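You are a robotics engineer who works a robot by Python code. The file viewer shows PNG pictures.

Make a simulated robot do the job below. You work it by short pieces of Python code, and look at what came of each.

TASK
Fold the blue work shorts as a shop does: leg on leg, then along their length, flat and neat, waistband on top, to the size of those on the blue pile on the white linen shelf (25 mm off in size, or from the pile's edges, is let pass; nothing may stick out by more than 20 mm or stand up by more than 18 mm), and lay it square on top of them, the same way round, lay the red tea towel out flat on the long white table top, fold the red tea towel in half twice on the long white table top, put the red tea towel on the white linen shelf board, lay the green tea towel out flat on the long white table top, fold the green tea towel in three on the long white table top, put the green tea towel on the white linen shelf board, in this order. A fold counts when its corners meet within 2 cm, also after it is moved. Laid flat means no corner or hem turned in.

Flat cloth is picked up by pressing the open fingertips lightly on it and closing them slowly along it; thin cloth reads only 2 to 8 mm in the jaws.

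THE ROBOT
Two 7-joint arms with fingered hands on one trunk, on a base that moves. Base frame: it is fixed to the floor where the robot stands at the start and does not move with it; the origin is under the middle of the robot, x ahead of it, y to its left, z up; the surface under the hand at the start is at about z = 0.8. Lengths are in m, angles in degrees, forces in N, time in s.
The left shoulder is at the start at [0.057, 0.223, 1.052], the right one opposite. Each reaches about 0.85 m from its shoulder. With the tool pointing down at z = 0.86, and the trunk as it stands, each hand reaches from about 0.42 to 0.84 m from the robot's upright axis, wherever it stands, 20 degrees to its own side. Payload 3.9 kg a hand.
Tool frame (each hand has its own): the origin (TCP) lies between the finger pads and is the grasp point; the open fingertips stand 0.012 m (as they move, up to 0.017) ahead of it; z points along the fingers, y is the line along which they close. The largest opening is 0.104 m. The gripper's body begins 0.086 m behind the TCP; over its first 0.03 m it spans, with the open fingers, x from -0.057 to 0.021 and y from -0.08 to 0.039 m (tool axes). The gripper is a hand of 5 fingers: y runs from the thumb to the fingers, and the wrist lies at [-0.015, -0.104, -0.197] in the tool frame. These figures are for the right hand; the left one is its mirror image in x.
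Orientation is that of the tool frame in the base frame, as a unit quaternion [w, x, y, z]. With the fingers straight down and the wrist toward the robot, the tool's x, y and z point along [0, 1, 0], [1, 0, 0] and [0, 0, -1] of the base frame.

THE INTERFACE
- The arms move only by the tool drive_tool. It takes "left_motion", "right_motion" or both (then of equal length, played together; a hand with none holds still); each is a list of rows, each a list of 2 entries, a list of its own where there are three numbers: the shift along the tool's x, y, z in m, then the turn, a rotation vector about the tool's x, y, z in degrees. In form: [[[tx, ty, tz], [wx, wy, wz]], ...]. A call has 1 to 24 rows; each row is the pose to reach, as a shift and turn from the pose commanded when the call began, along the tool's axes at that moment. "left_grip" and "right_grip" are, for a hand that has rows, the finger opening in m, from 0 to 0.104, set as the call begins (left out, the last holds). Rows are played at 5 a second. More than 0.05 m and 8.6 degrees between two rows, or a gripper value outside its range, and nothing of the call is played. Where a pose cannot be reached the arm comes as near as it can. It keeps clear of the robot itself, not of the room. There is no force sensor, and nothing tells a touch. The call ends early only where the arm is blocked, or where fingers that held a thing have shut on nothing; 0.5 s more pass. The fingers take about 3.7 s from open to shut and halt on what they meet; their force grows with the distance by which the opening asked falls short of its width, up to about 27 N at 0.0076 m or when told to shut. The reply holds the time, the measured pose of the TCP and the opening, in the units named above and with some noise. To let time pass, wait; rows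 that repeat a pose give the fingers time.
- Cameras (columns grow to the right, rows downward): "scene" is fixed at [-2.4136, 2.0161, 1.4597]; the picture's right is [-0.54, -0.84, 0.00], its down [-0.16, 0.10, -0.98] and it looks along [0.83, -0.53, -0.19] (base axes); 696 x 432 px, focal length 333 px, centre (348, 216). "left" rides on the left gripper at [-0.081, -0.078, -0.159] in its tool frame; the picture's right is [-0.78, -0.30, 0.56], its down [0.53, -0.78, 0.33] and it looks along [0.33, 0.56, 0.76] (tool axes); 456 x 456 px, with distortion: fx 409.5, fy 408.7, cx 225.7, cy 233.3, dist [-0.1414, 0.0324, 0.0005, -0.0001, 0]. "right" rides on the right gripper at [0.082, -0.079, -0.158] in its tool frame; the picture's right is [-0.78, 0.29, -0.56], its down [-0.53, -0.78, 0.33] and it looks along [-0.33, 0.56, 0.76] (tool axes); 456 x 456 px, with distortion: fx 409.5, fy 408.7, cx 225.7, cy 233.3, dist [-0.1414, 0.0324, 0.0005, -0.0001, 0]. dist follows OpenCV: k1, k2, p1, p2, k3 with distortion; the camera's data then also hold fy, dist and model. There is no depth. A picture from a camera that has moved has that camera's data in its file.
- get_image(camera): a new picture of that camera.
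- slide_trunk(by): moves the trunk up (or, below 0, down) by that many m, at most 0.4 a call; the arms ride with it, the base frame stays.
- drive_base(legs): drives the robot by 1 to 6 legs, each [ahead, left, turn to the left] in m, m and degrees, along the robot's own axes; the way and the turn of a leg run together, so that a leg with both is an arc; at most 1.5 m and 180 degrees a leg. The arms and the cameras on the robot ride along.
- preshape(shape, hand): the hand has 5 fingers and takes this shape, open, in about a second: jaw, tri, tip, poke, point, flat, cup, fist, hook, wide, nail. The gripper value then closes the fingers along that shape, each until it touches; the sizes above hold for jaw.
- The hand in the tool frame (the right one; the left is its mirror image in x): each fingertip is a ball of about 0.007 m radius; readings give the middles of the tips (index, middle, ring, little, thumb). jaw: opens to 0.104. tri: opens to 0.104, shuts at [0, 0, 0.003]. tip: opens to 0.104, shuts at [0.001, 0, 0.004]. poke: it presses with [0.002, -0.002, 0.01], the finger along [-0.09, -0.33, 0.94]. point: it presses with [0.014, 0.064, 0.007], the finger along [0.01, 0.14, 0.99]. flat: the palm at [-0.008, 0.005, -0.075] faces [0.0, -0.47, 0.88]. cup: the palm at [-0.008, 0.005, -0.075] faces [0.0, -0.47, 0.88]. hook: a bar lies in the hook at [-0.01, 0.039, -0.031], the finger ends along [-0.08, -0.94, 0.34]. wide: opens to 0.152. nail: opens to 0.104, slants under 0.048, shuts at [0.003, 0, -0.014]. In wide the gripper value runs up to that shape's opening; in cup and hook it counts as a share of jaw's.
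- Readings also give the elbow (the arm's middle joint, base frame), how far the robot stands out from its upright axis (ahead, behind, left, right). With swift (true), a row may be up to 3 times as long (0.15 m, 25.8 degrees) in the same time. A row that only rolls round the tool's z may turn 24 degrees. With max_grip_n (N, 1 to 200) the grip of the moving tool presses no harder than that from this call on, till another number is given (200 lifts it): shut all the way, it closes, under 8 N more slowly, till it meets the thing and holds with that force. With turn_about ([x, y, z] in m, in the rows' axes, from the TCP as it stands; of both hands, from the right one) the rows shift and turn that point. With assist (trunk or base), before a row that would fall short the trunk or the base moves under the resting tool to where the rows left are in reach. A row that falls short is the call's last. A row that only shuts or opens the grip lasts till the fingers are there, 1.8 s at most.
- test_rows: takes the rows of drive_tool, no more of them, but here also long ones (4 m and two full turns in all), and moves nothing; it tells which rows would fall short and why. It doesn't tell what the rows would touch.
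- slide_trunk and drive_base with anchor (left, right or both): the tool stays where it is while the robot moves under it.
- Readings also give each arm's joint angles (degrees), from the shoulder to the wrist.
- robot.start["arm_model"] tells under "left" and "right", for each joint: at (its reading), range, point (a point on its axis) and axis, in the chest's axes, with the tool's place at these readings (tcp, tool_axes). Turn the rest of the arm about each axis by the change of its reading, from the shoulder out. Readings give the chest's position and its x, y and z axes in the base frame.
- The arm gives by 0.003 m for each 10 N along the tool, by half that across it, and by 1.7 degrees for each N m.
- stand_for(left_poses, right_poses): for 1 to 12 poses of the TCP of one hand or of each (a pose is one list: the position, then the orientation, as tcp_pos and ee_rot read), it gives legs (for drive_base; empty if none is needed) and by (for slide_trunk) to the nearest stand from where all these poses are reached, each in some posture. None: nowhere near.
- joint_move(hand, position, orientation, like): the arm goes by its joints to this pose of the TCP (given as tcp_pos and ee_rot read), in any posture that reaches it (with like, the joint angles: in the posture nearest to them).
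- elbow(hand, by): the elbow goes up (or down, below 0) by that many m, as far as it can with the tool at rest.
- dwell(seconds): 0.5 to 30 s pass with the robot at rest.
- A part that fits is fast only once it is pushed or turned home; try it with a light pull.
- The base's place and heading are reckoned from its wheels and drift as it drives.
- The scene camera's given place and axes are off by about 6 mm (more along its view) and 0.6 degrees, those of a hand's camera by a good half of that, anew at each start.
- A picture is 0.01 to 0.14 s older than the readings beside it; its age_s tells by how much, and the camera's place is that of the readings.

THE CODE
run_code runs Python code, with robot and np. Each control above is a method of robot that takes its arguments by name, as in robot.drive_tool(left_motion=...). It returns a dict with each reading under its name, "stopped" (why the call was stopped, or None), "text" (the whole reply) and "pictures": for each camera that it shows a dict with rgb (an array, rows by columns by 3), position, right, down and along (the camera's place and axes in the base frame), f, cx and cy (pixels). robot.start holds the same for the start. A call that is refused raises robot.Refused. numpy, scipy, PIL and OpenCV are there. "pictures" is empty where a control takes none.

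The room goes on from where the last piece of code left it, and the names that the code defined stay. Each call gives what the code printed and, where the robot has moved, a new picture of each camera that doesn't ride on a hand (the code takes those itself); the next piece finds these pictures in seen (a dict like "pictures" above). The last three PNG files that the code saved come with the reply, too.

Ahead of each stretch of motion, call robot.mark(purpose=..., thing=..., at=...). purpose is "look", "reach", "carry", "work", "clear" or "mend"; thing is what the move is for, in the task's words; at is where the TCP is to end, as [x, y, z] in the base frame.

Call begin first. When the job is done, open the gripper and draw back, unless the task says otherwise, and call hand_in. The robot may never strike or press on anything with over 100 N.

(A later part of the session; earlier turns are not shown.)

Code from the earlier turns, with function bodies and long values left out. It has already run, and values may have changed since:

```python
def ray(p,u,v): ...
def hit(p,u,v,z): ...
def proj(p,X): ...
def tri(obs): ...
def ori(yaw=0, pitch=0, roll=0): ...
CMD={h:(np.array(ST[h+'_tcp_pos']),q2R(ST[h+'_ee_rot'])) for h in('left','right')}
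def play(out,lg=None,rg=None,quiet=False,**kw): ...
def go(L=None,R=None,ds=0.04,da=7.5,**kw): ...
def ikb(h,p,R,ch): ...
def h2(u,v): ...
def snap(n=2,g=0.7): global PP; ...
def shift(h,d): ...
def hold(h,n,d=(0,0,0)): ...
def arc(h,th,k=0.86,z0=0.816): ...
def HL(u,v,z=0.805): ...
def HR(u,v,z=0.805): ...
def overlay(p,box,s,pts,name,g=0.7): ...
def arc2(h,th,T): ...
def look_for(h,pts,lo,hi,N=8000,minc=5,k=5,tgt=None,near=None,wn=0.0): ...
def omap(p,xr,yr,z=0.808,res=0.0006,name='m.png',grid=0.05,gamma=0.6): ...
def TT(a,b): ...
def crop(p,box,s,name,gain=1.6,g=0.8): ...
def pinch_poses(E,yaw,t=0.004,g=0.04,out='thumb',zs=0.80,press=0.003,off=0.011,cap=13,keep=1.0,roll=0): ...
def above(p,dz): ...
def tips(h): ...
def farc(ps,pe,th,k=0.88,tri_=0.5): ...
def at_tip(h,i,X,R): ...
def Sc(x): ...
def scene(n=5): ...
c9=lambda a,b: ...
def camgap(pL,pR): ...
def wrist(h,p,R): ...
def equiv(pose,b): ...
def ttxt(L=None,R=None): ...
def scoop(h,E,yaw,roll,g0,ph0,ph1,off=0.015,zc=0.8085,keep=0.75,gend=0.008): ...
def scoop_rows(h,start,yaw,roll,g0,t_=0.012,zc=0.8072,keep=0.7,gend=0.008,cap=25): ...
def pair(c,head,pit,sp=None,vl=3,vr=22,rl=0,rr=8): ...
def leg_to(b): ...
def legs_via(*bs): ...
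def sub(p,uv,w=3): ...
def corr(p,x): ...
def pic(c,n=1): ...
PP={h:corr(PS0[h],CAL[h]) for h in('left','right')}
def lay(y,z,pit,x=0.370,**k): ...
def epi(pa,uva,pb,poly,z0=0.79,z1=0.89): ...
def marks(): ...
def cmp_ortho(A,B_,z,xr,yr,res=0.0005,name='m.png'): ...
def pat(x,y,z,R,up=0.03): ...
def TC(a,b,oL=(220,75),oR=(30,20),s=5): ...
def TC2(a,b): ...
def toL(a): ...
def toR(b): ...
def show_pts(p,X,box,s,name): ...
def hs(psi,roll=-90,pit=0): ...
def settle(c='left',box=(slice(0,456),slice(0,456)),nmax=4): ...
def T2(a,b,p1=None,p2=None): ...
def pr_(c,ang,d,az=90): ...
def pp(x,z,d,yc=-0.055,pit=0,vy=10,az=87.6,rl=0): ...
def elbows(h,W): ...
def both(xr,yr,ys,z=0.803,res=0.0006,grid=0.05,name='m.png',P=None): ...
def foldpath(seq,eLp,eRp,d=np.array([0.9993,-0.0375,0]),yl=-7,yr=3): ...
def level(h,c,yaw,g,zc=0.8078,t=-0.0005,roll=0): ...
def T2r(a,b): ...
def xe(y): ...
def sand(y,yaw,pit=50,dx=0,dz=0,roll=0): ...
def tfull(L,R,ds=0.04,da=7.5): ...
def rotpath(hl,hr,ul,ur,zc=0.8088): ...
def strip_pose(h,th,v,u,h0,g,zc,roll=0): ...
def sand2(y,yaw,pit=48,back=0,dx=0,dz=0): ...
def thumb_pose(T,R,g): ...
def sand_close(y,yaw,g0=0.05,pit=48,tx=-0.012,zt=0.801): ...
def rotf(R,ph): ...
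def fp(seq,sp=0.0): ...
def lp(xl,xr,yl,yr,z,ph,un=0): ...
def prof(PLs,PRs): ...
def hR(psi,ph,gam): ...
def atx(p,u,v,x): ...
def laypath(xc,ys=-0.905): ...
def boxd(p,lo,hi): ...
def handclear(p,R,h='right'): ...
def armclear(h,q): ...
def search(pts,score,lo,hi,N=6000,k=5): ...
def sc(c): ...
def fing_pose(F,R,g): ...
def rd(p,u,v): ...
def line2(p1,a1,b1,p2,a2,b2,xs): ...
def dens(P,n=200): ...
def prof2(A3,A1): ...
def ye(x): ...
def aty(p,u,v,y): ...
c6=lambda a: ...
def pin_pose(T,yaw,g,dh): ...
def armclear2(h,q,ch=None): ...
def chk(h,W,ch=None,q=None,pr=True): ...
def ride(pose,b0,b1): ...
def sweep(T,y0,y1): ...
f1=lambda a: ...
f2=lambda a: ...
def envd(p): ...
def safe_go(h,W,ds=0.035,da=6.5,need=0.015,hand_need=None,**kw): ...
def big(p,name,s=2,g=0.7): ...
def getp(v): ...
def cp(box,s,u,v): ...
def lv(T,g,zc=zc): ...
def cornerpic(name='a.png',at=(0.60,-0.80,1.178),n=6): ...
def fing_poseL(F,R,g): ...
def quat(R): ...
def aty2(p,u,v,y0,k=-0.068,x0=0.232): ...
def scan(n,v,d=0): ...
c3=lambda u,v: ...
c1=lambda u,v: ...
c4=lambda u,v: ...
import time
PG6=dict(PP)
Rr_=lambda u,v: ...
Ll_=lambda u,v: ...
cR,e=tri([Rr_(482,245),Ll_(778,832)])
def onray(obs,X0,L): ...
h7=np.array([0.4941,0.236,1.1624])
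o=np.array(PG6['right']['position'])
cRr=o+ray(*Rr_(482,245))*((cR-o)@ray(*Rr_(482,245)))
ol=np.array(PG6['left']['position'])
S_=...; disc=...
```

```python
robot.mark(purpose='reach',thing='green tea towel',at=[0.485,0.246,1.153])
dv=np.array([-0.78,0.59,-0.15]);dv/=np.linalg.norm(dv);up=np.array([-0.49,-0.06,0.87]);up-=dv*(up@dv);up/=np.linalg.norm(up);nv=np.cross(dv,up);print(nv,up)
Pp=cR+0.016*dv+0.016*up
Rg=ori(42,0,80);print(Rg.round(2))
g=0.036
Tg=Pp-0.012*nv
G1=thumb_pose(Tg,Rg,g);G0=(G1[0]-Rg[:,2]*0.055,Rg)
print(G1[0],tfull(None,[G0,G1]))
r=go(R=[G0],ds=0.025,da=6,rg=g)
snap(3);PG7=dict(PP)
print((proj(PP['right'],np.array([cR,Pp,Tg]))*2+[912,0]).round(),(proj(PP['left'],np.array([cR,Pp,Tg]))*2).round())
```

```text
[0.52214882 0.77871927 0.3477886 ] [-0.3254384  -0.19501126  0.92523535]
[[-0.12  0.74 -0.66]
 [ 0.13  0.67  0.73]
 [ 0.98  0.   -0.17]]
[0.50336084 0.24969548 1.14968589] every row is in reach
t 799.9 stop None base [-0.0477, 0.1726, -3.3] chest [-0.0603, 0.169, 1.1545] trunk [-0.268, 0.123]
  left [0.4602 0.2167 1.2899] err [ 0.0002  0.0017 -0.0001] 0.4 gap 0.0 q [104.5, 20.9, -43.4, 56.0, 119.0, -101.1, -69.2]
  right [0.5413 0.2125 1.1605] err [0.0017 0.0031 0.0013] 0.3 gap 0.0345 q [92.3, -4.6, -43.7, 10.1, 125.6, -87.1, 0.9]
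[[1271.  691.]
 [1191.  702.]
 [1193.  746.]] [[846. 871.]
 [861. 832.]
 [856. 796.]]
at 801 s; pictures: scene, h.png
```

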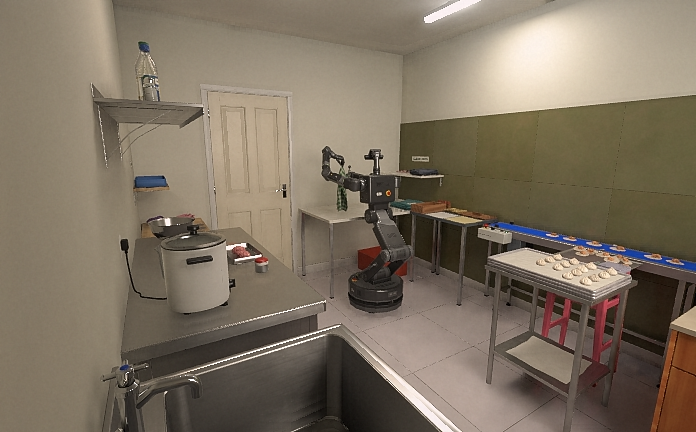

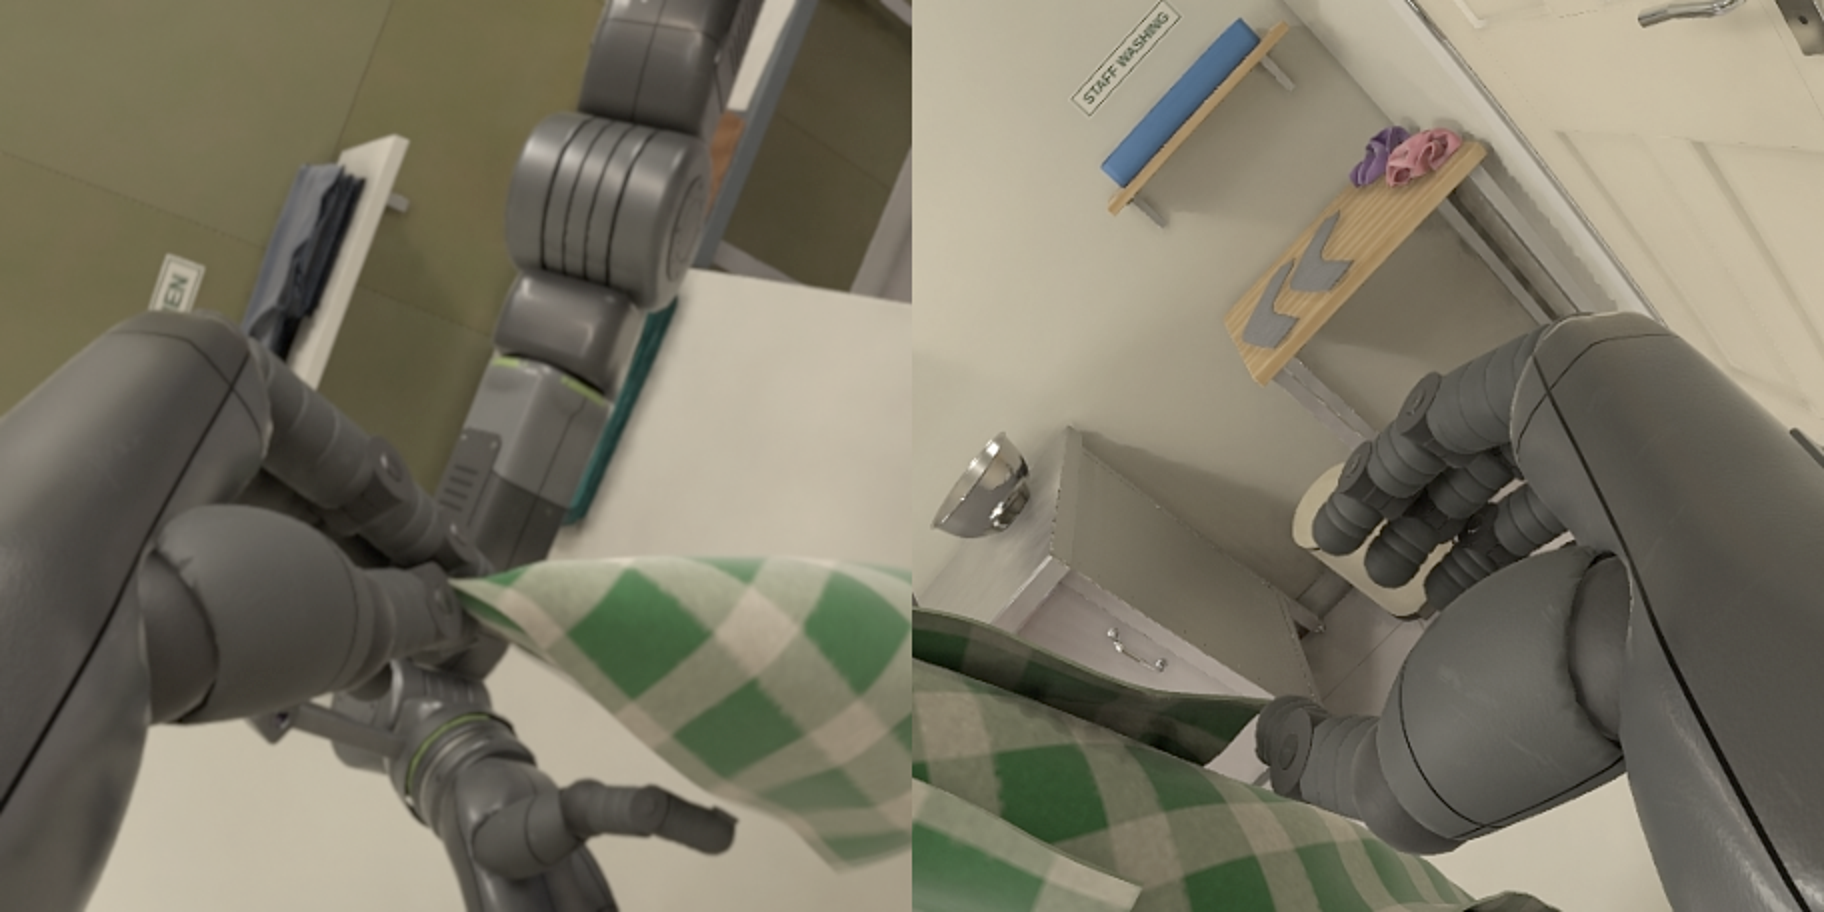

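```python
Rr2=lambda u,v:(PG7['right'],*h2(u-912,v))
print('cR',tri([Rr2(1272,698),(PG7['left'],*h2(842,869))]))
print('c2',tri([Rr2(1142,888),Rr_(372,305)]))
print('long hem pt',tri([Rr2(1205,766),Rr_(378,395)]))
print(tips('right'))
crop(PG7['right'],(0,290,240,456),5,'a.png',gain=2.0)
```

```text
cR (array([0.5059868 , 0.23544262, 1.14090917]), [0.0007, 0.0007])
c2 (array([0.4975572 , 0.15579271, 1.18737524]), [0.0002, 0.0002])
long hem pt (array([0.4806146 , 0.23082882, 1.14270788]), [0.0016, 0.0016])
[[0.5557 0.2327 1.1652]
 [0.5582 0.231  1.1496]
 [0.5644 0.2262 1.1324]
 [0.5745 0.2169 1.1197]
 [0.5206 0.1975 1.161 ]]
at 801 s; pictures: a.png
```

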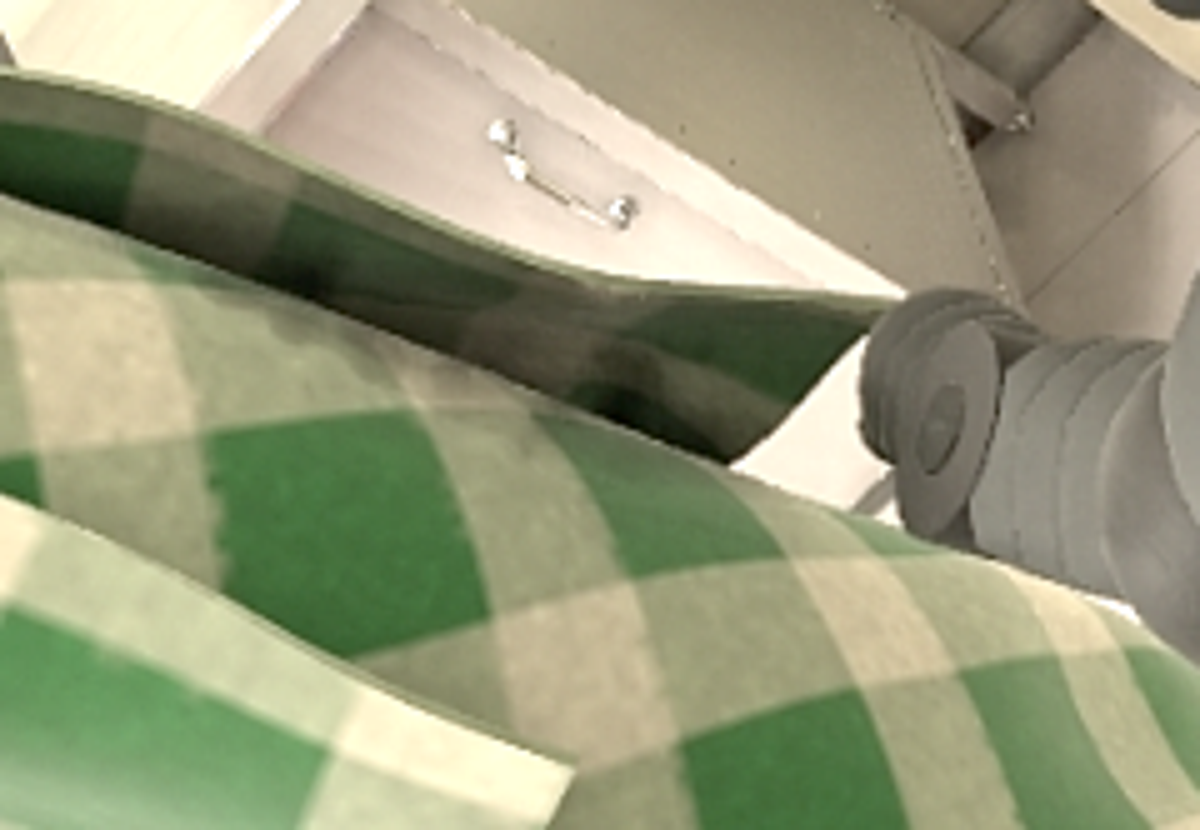

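```python
Ra_=lambda u,v:(PG7['right'],*cp((0,290),5,u,v))
cur=np.array([(320,432),(410,478),(510,535),(600,580),(680,630),(770,715)],float);dd=np.r_[0,np.cumsum(np.linalg.norm(np.diff(cur,axis=0),axis=1))];ss=np.linspace(0,dd[-1],120);cand=np.c_[np.interp(ss,dd,cur[:,0]),np.interp(ss,dd,cur[:,1])]
for a in [(380,335),(550,405),(730,465),(900,535),(1050,585)]:
    b=min((tri([Ra_(*a),Rr_(*c_)]) for c_ in cand),key=lambda t:max(t[1]));print(a,b[0].round(3),b[1])
for a in [(640,288),(470,230),(300,175)]:
    cur2=np.array([(482,245),(305,235),(175,197),(0,105)],float);dd=np.r_[0,np.cumsum(np.linalg.norm(np.diff(cur2,axis=0),axis=1))];ss=np.linspace(0,dd[-1],120);cand2=np.c_[np.interp(ss,dd,cur2[:,0]),np.interp(ss,dd,cur2[:,1])]
    b=min((tri([Ra_(*a),Rr_(*c_)]) for c_ in cand2),key=lambda t:max(t[1]));print('hem',b[0].round(3),b[1])
print('gw boundary',tri([Ra_(735,462),Rr_(352,430)]),tri([Ra_(785,420),Rr_(385,385)]))
```

```text
(380, 335) [0.48  0.209 1.176] [0.0183, 0.0183]
(550, 405) [0.472 0.237 1.152] [0.0097, 0.0097]
(730, 465) [0.47  0.249 1.133] [0.0, 0.0]
(900, 535) [0.472 0.249 1.107] [0.0001, 0.0001]
(1050, 585) [0.474 0.252 1.08 ] [0.0001, 0.0001]
hem [0.491 0.236 1.165] [0.0, 0.0]
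hem [0.485 0.24  1.182] [0.0001, 0.0001]
hem [0.483 0.236 1.201] [0.0001, 0.0001]
gw boundary (array([0.47291747, 0.24541832, 1.13392994]), [0.0009, 0.0009]) (array([0.48079052, 0.24512049, 1.13390145]), [0.0001, 0.0001])
at 801 s; pictures: none, as the robot has not moved
```

```python
Tg=np.array([0.4775,0.2325,1.1465])
G1=thumb_pose(Tg,Rg,g);print(tfull(None,[G1]))
r=go(R=[G1],ds=0.011,da=6)
snap(2);print(tips('right'))
crop(PP['right'],(60,230,300,420),5,'a.png',gain=1.8);crop(PP['left'],(306,306,456,456),6,'b.png',gain=1.5)
```

```text
every row is in reach
t 803.2 stop None base [-0.0477, 0.1726, -3.3] chest [-0.0602, 0.1686, 1.1535] trunk [-0.268, 0.123]
  left [0.4602 0.2162 1.29  ] err [0.0002 0.0012 0.    ] 0.4 gap 0.0 q [104.7, 20.8, -43.4, 55.8, 119.0, -101.2, -69.2]
  right [0.4997 0.248  1.1487] err [0.0009 0.0003 0.0017] 0.2 gap 0.0345 q [80.8, 6.0, -51.4, 47.3, 128.9, -70.0, 15.3]
[[0.5141 0.2682 1.1535]
 [0.5166 0.2665 1.1378]
 [0.5228 0.2618 1.1206]
 [0.5329 0.2524 1.108 ]
 [0.479  0.233  1.1491]]
at 805 s; pictures: scene, h.png, a.png, b.png
```

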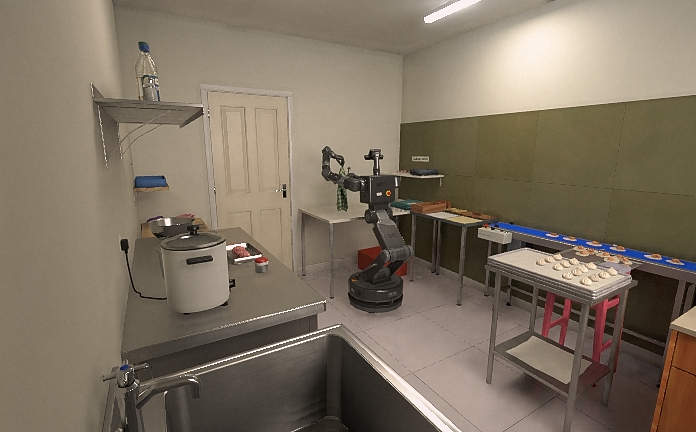

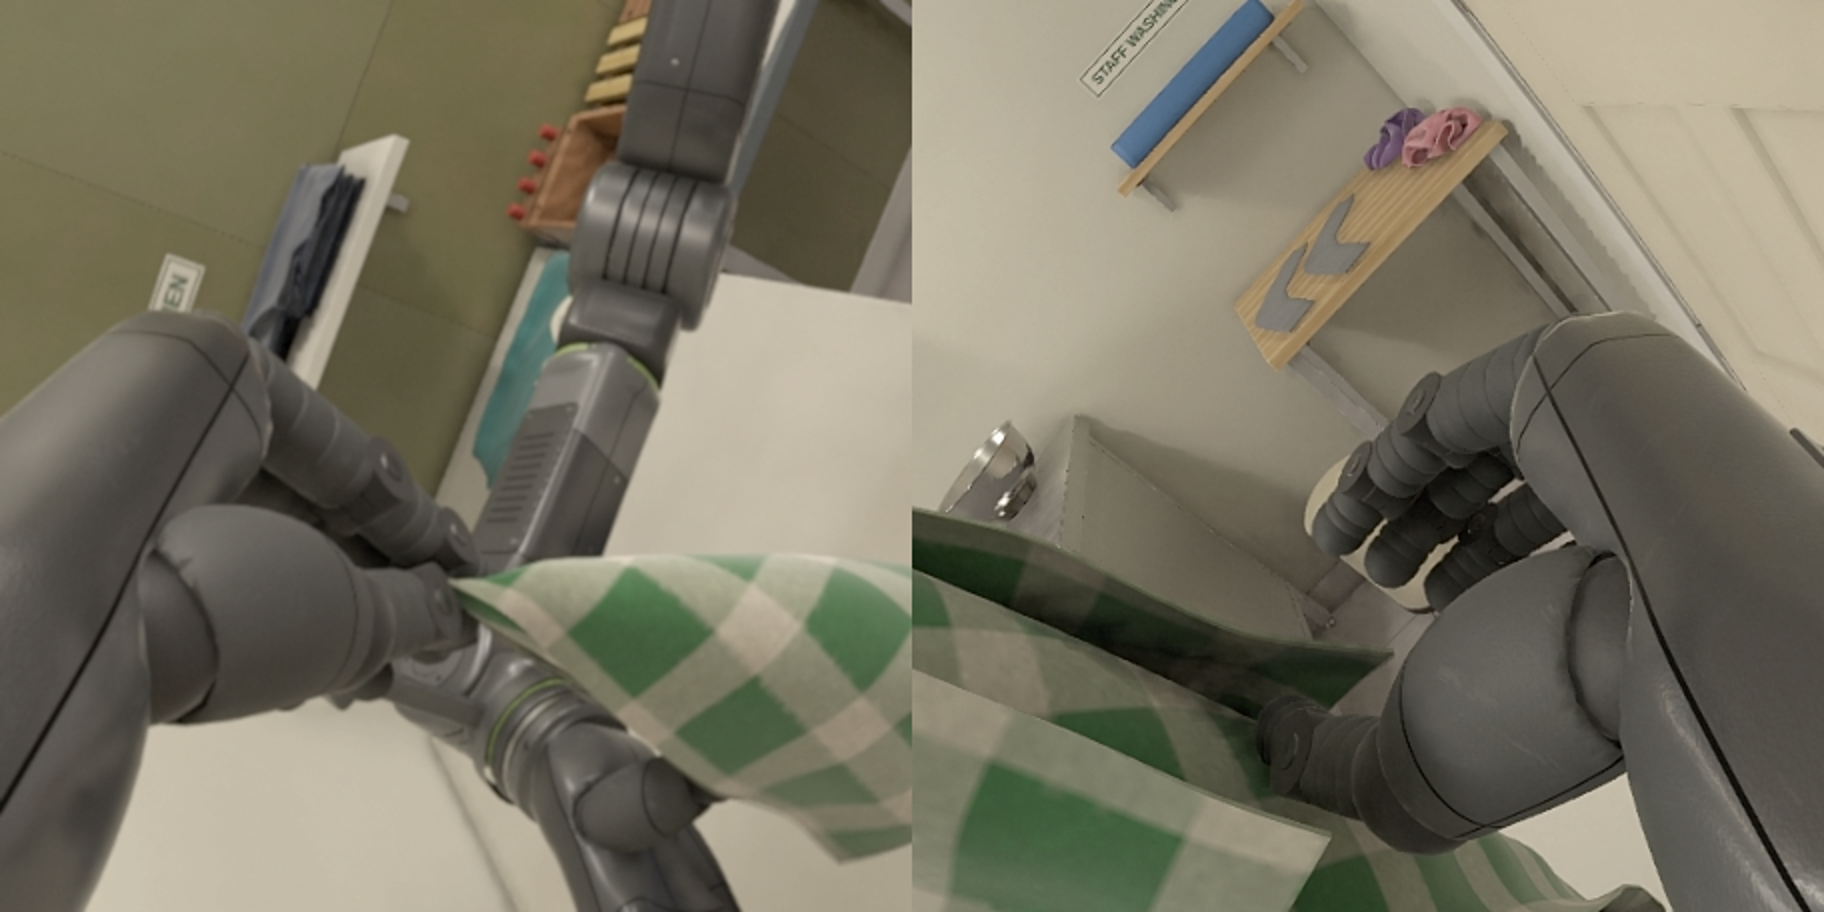

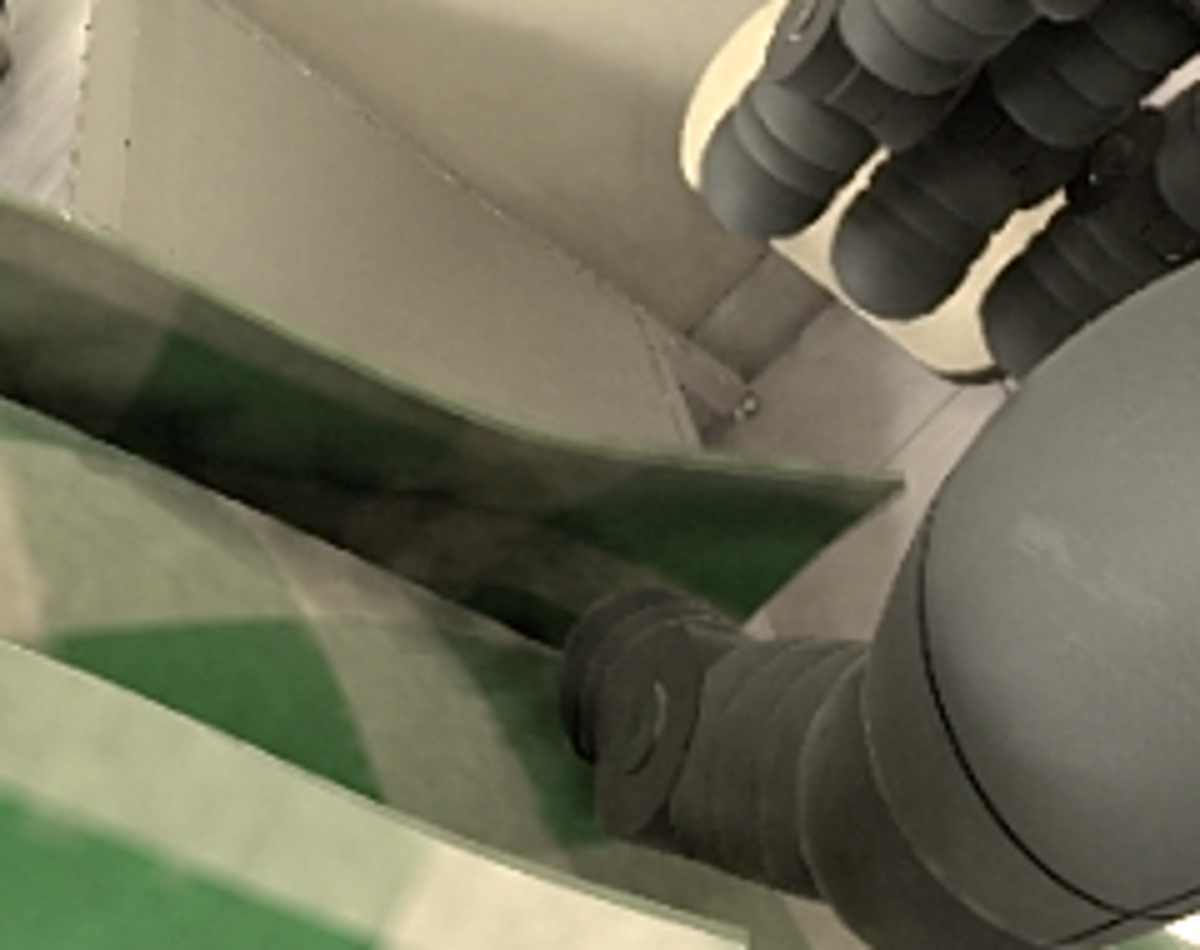

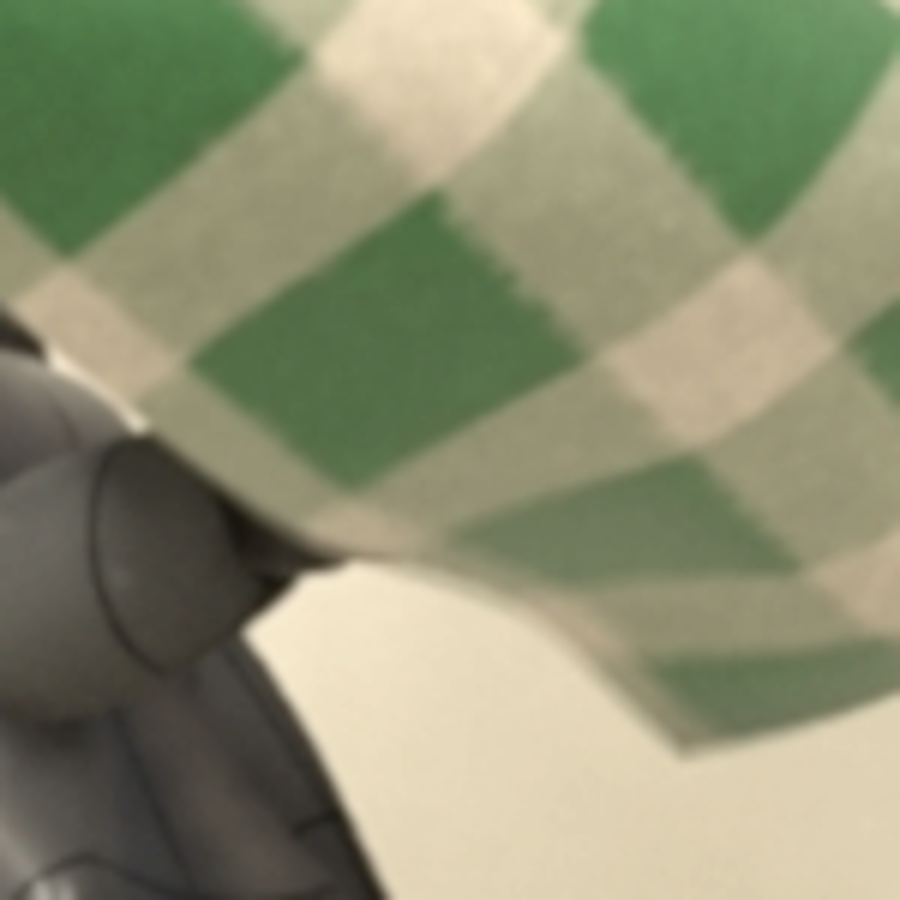

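```python
Pe=np.array([0.4865,0.2405,1.147])
rows=[(G1[0]+(Pe-G1[0])*min(i/6,1),Rg) for i in range(1,10)]
r=play({'right':rows},rg=0.0,max_grip_n=20)
time.sleep(1.0);snap(2)
crop(PP['right'],(60,230,300,420),5,'a.png',gain=1.8)
```

```text
t 806.6 stop None base [-0.0477, 0.1726, -3.3] chest [-0.0602, 0.1685, 1.1535] trunk [-0.268, 0.123]
  left [0.4603 0.2161 1.2898] err [ 0.0003  0.0011 -0.0002] 0.4 gap 0.0 q [104.7, 20.8, -43.4, 55.8, 119.0, -101.2, -69.3]
  right [0.4871 0.2411 1.1486] err [0.0006 0.0006 0.0016] 0.2 gap 0.0 q [79.0, 9.0, -51.3, 53.9, 128.4, -68.2, 18.0]
at 809 s; pictures: scene, h.png, a.png
```

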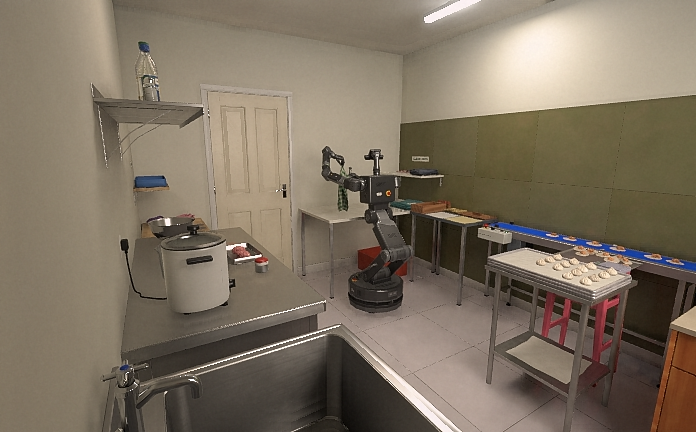

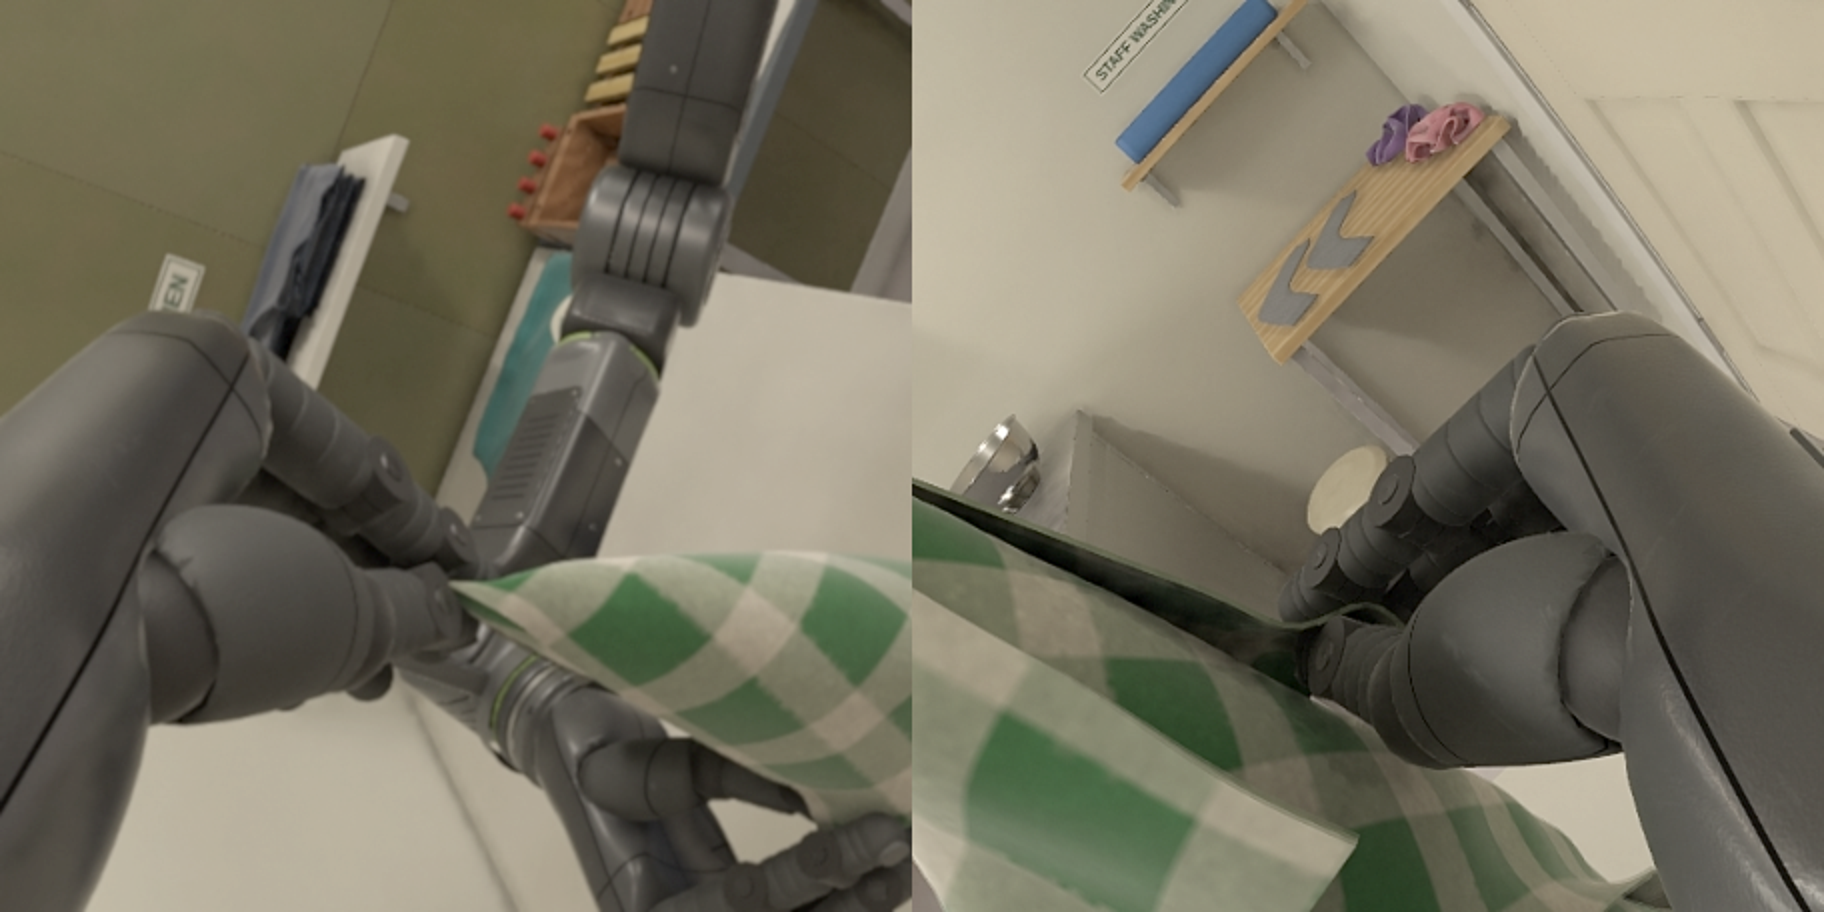

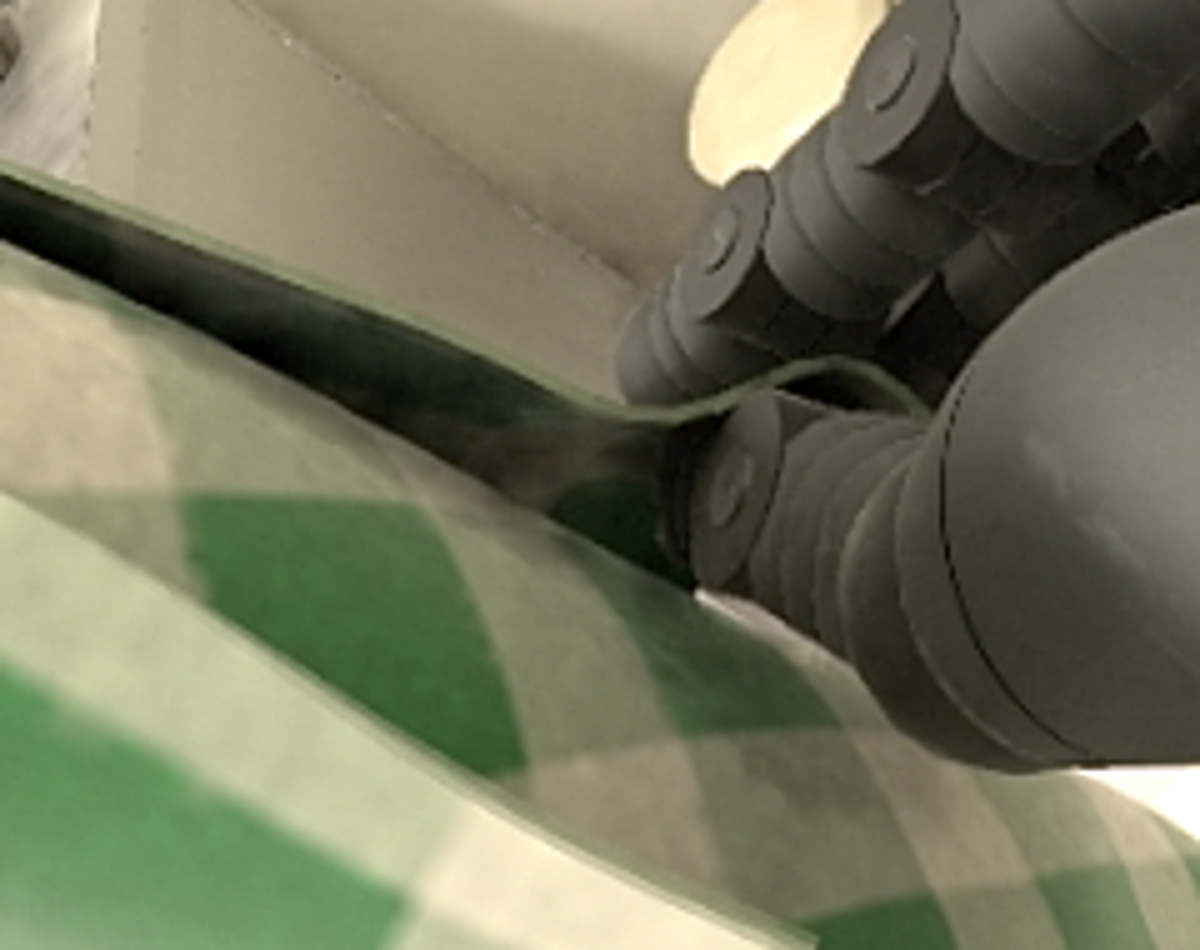

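```python
robot.mark(purpose='work',thing='green tea towel',at=[0.51,0.17,1.38])
Wl=[(np.array([0.445,0.275,1.275]),ori(-90,15,10)),(np.array([0.46,0.295,1.27]),ori(-55,12,-10))]
Wr=[(np.array([0.49,0.205,1.195]),ori(28,0,58)),(np.array([0.50,0.18,1.29]),ori(12,0,35))]
Wl2=[(np.array([0.45,0.335,1.275]),ori(-40,10,-22)),(np.array([0.46,0.37,1.17]),ori(0,0,-55))]
Wr2=[(np.array([0.505,0.17,1.32]),ori(8,0,28)),(np.array([0.52,0.17,1.38]),ori(0,0,15))]
print([round(float(np.linalg.norm(a[0]-b[0])),3) for a,b in zip(Wl,Wr)]);t=tfull(Wl+Wl2,Wr+Wr2);print(t)
if t.startswith('every'):
    r=go(L=Wl,R=Wr,ds=0.025,da=6.5,quiet=True)
    if r['stopped'] is None:
        r=play({'left':[Wl[-1]]*3,'right':[Wr[-1]]*3},lg=0.034,quiet=True)
        r=go(L=Wl2,R=Wr2,ds=[0.012,0.025],da=6.5)
        time.sleep(2);snap(2)
```

```text
[0.115, 0.123]
right hand would fall short: row 20 (row 20: the arm is stretched; short by 0.004 m and 1.0 degrees; the last pose is in reach with the trunk moved by 0.1 m; with assist the robot looks for a place from which the rows are in reach)
at 809 s; pictures: scene
```

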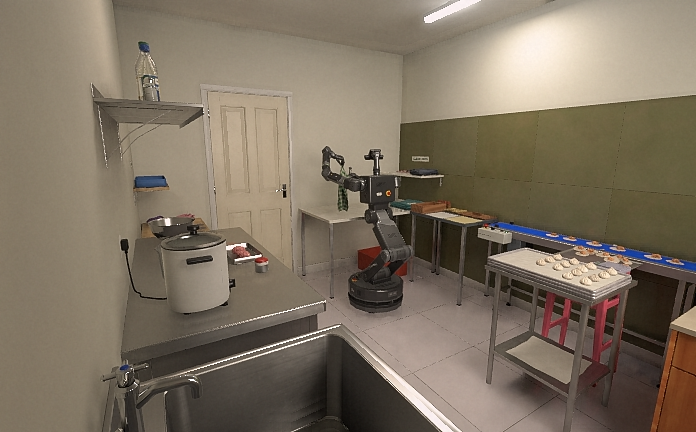

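```python
Wr2=[(np.array([0.50,0.165,1.32]),ori(8,4,28)),(np.array([0.505,0.16,1.375]),ori(0,8,15))]
Wl2=[(np.array([0.45,0.335,1.275]),ori(-40,10,-22)),(np.array([0.46,0.35,1.15]),ori(-5,0,-58))]
t=tfull(Wl+Wl2,Wr+Wr2);print(t)
if t.startswith('every'):
    r=go(L=Wl,R=Wr,ds=0.025,da=6.5,quiet=True)
    if r['stopped'] is None:
        r=play({'left':[Wl[-1]]*3,'right':[Wr[-1]]*3},lg=0.034,quiet=True)
        r=go(L=Wl2,R=Wr2,ds=[0.012,0.025],da=6.5)
        time.sleep(2);snap(2)
```

```text
every row is in reach
t 817.6 stop None base [-0.0477, 0.1726, -3.3] chest [-0.0609, 0.1697, 1.1508] trunk [-0.268, 0.123]
  left [0.4592 0.349  1.1501] err [-0.0008 -0.001   0.0001] 0.2 gap 0.0355 q [79.7, 70.1, -55.5, 105.2, 110.2, -49.7, 49.7]
  right [0.5056 0.1604 1.3773] err [0.0006 0.0004 0.0023] 0.3 gap 0.0 q [133.4, 5.8, -78.1, 48.3, 89.3, -85.2, 48.5]
at 820 s; pictures: scene, h.png
```

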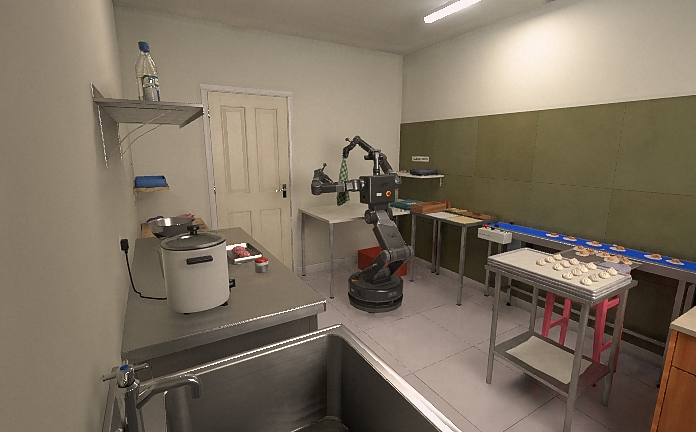

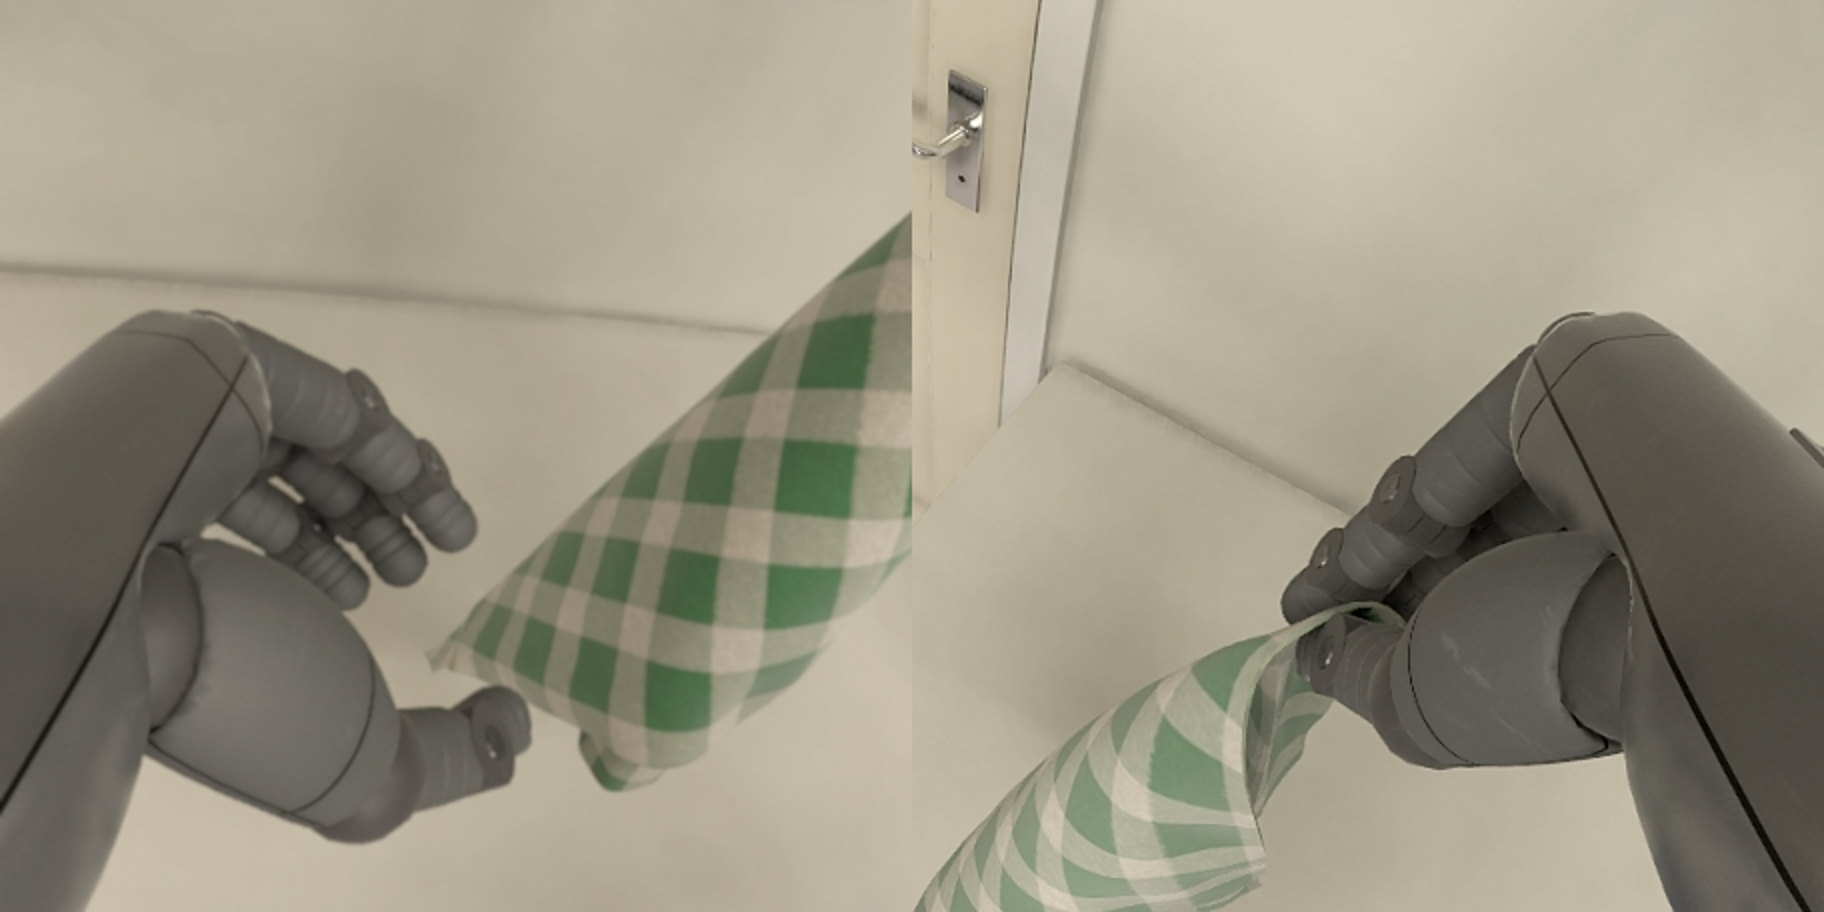

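```python
time.sleep(1.5);snap(4);PG8=dict(PP)
crop(PP['right'],(90,300,230,456),6,'a.png',gain=1.3);crop(PP['left'],(300,250,456,410),6,'b.png',gain=1.5)
s=scene(6);crop(s,(320,140,380,215),12,'c.png',gain=1.2)
```

```text
at 820 s; pictures: a.png, b.png, c.png
```

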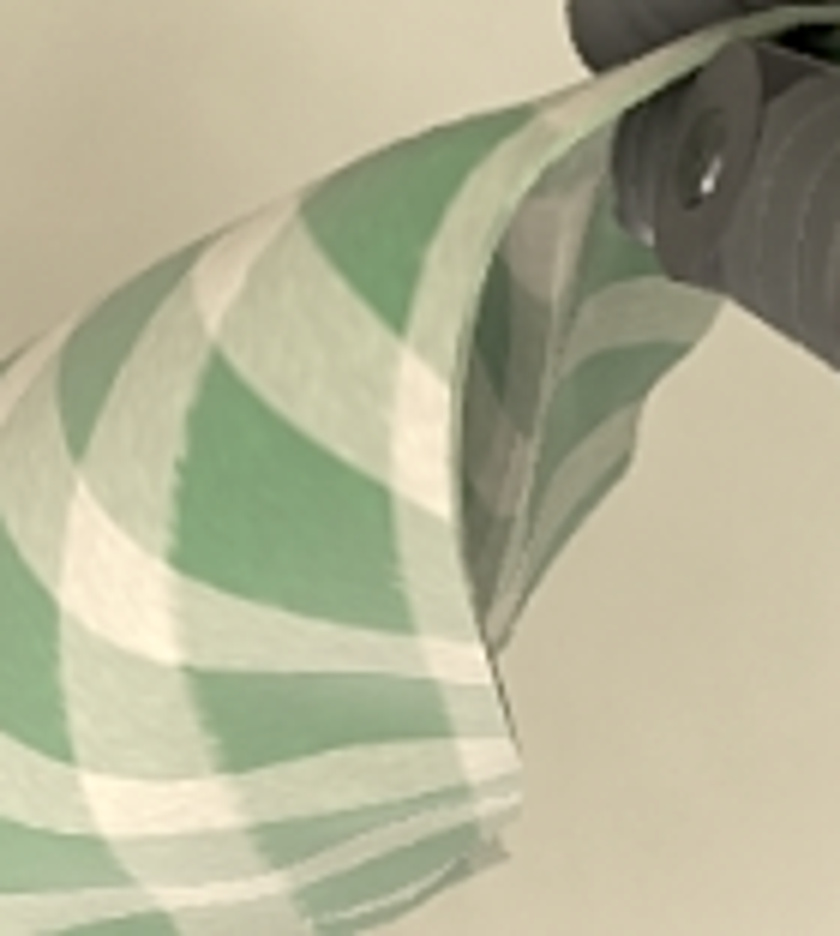

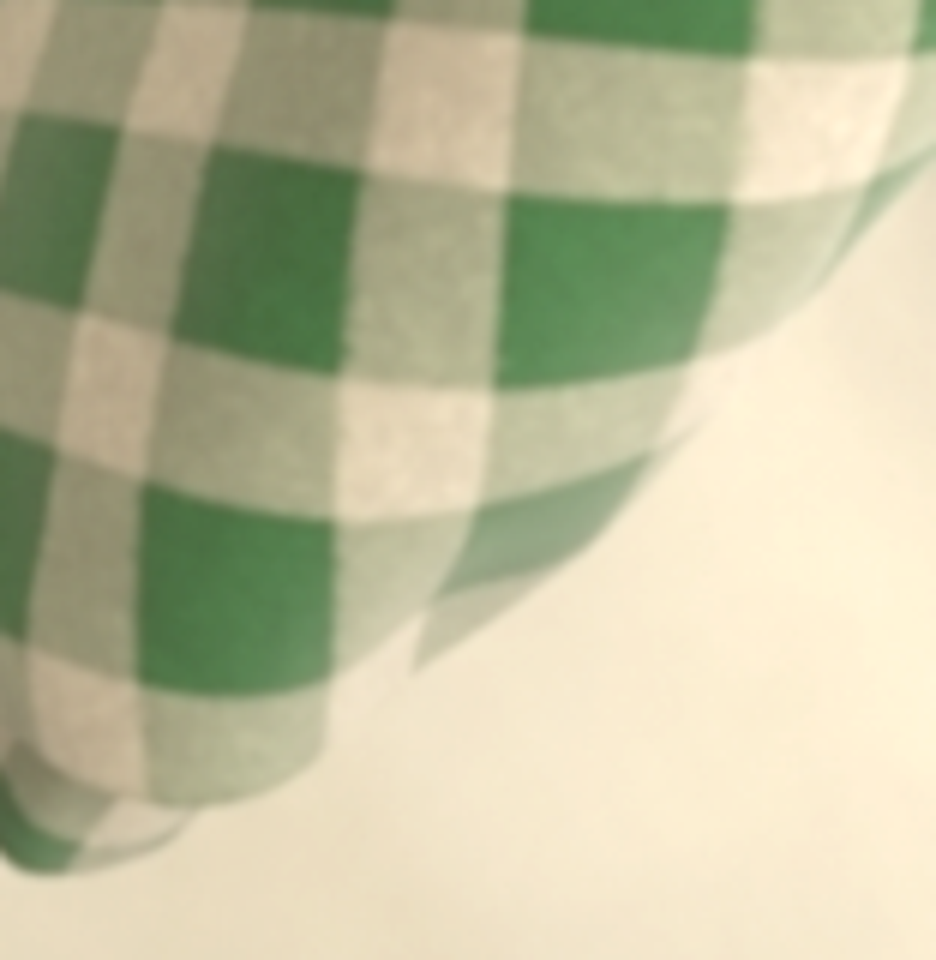

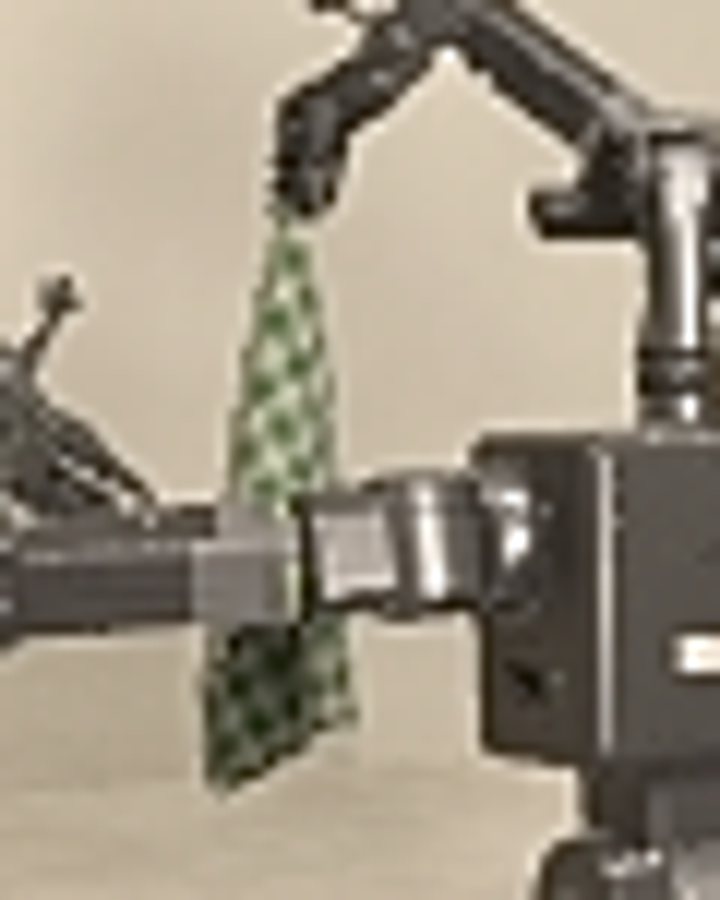

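```python
Rr_=lambda u,v:(PG8['right'],*cp((90,300),6,u,v));Ll_=lambda u,v:(PG8['left'],*cp((300,250),6,u,v))
c2,e=tri([Rr_(510,855),Ll_(413,678)]);print(c2.round(4),e,np.linalg.norm(c2-CMD['right'][0]))
print(tri([Rr_(498,832),Ll_(590,548)]))
for uv in [(445,595),(655,452),(473,508),(330,683),(330,520)]:
    o=np.array(PG8['left']['position']);r_=ray(*Ll_(*uv));print(uv,[ (o+d*r_).round(3).tolist() for d in (0.32,0.35)])
o=np.array(PG8['right']['position']);print(o)
for uv in [(310,925),(235,812),(180,665)]: print(uv,[hit(*Rr_(*uv),z).round(3).tolist() for z in (1.12,1.2,1.28)])
```

```text
[0.4905 0.0747 0.9662] [0.0475, 0.0475] 0.41785386704926164
(array([0.48442222, 0.08970358, 1.02850915]), [0.0423, 0.0423])
(445, 595) [[0.429, 0.209, 1.09], [0.434, 0.187, 1.07]]
(655, 452) [[0.432, 0.19, 1.114], [0.436, 0.166, 1.096]]
(473, 508) [[0.437, 0.204, 1.097], [0.442, 0.182, 1.078]]
(330, 683) [[0.427, 0.22, 1.077], [0.431, 0.199, 1.056]]
(330, 520) [[0.444, 0.215, 1.086], [0.449, 0.194, 1.066]]
[0.40547323 0.19381041 1.53719734]
(310, 925) [[0.482, 0.13, 1.12], [0.467, 0.142, 1.2], [0.453, 0.154, 1.28]]
(235, 812) [[0.494, 0.147, 1.12], [0.477, 0.156, 1.2], [0.46, 0.165, 1.28]]
(180, 665) [[0.512, 0.164, 1.12], [0.492, 0.17, 1.2], [0.471, 0.175, 1.28]]
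at 820 s; pictures: none, as the robot has not moved
```

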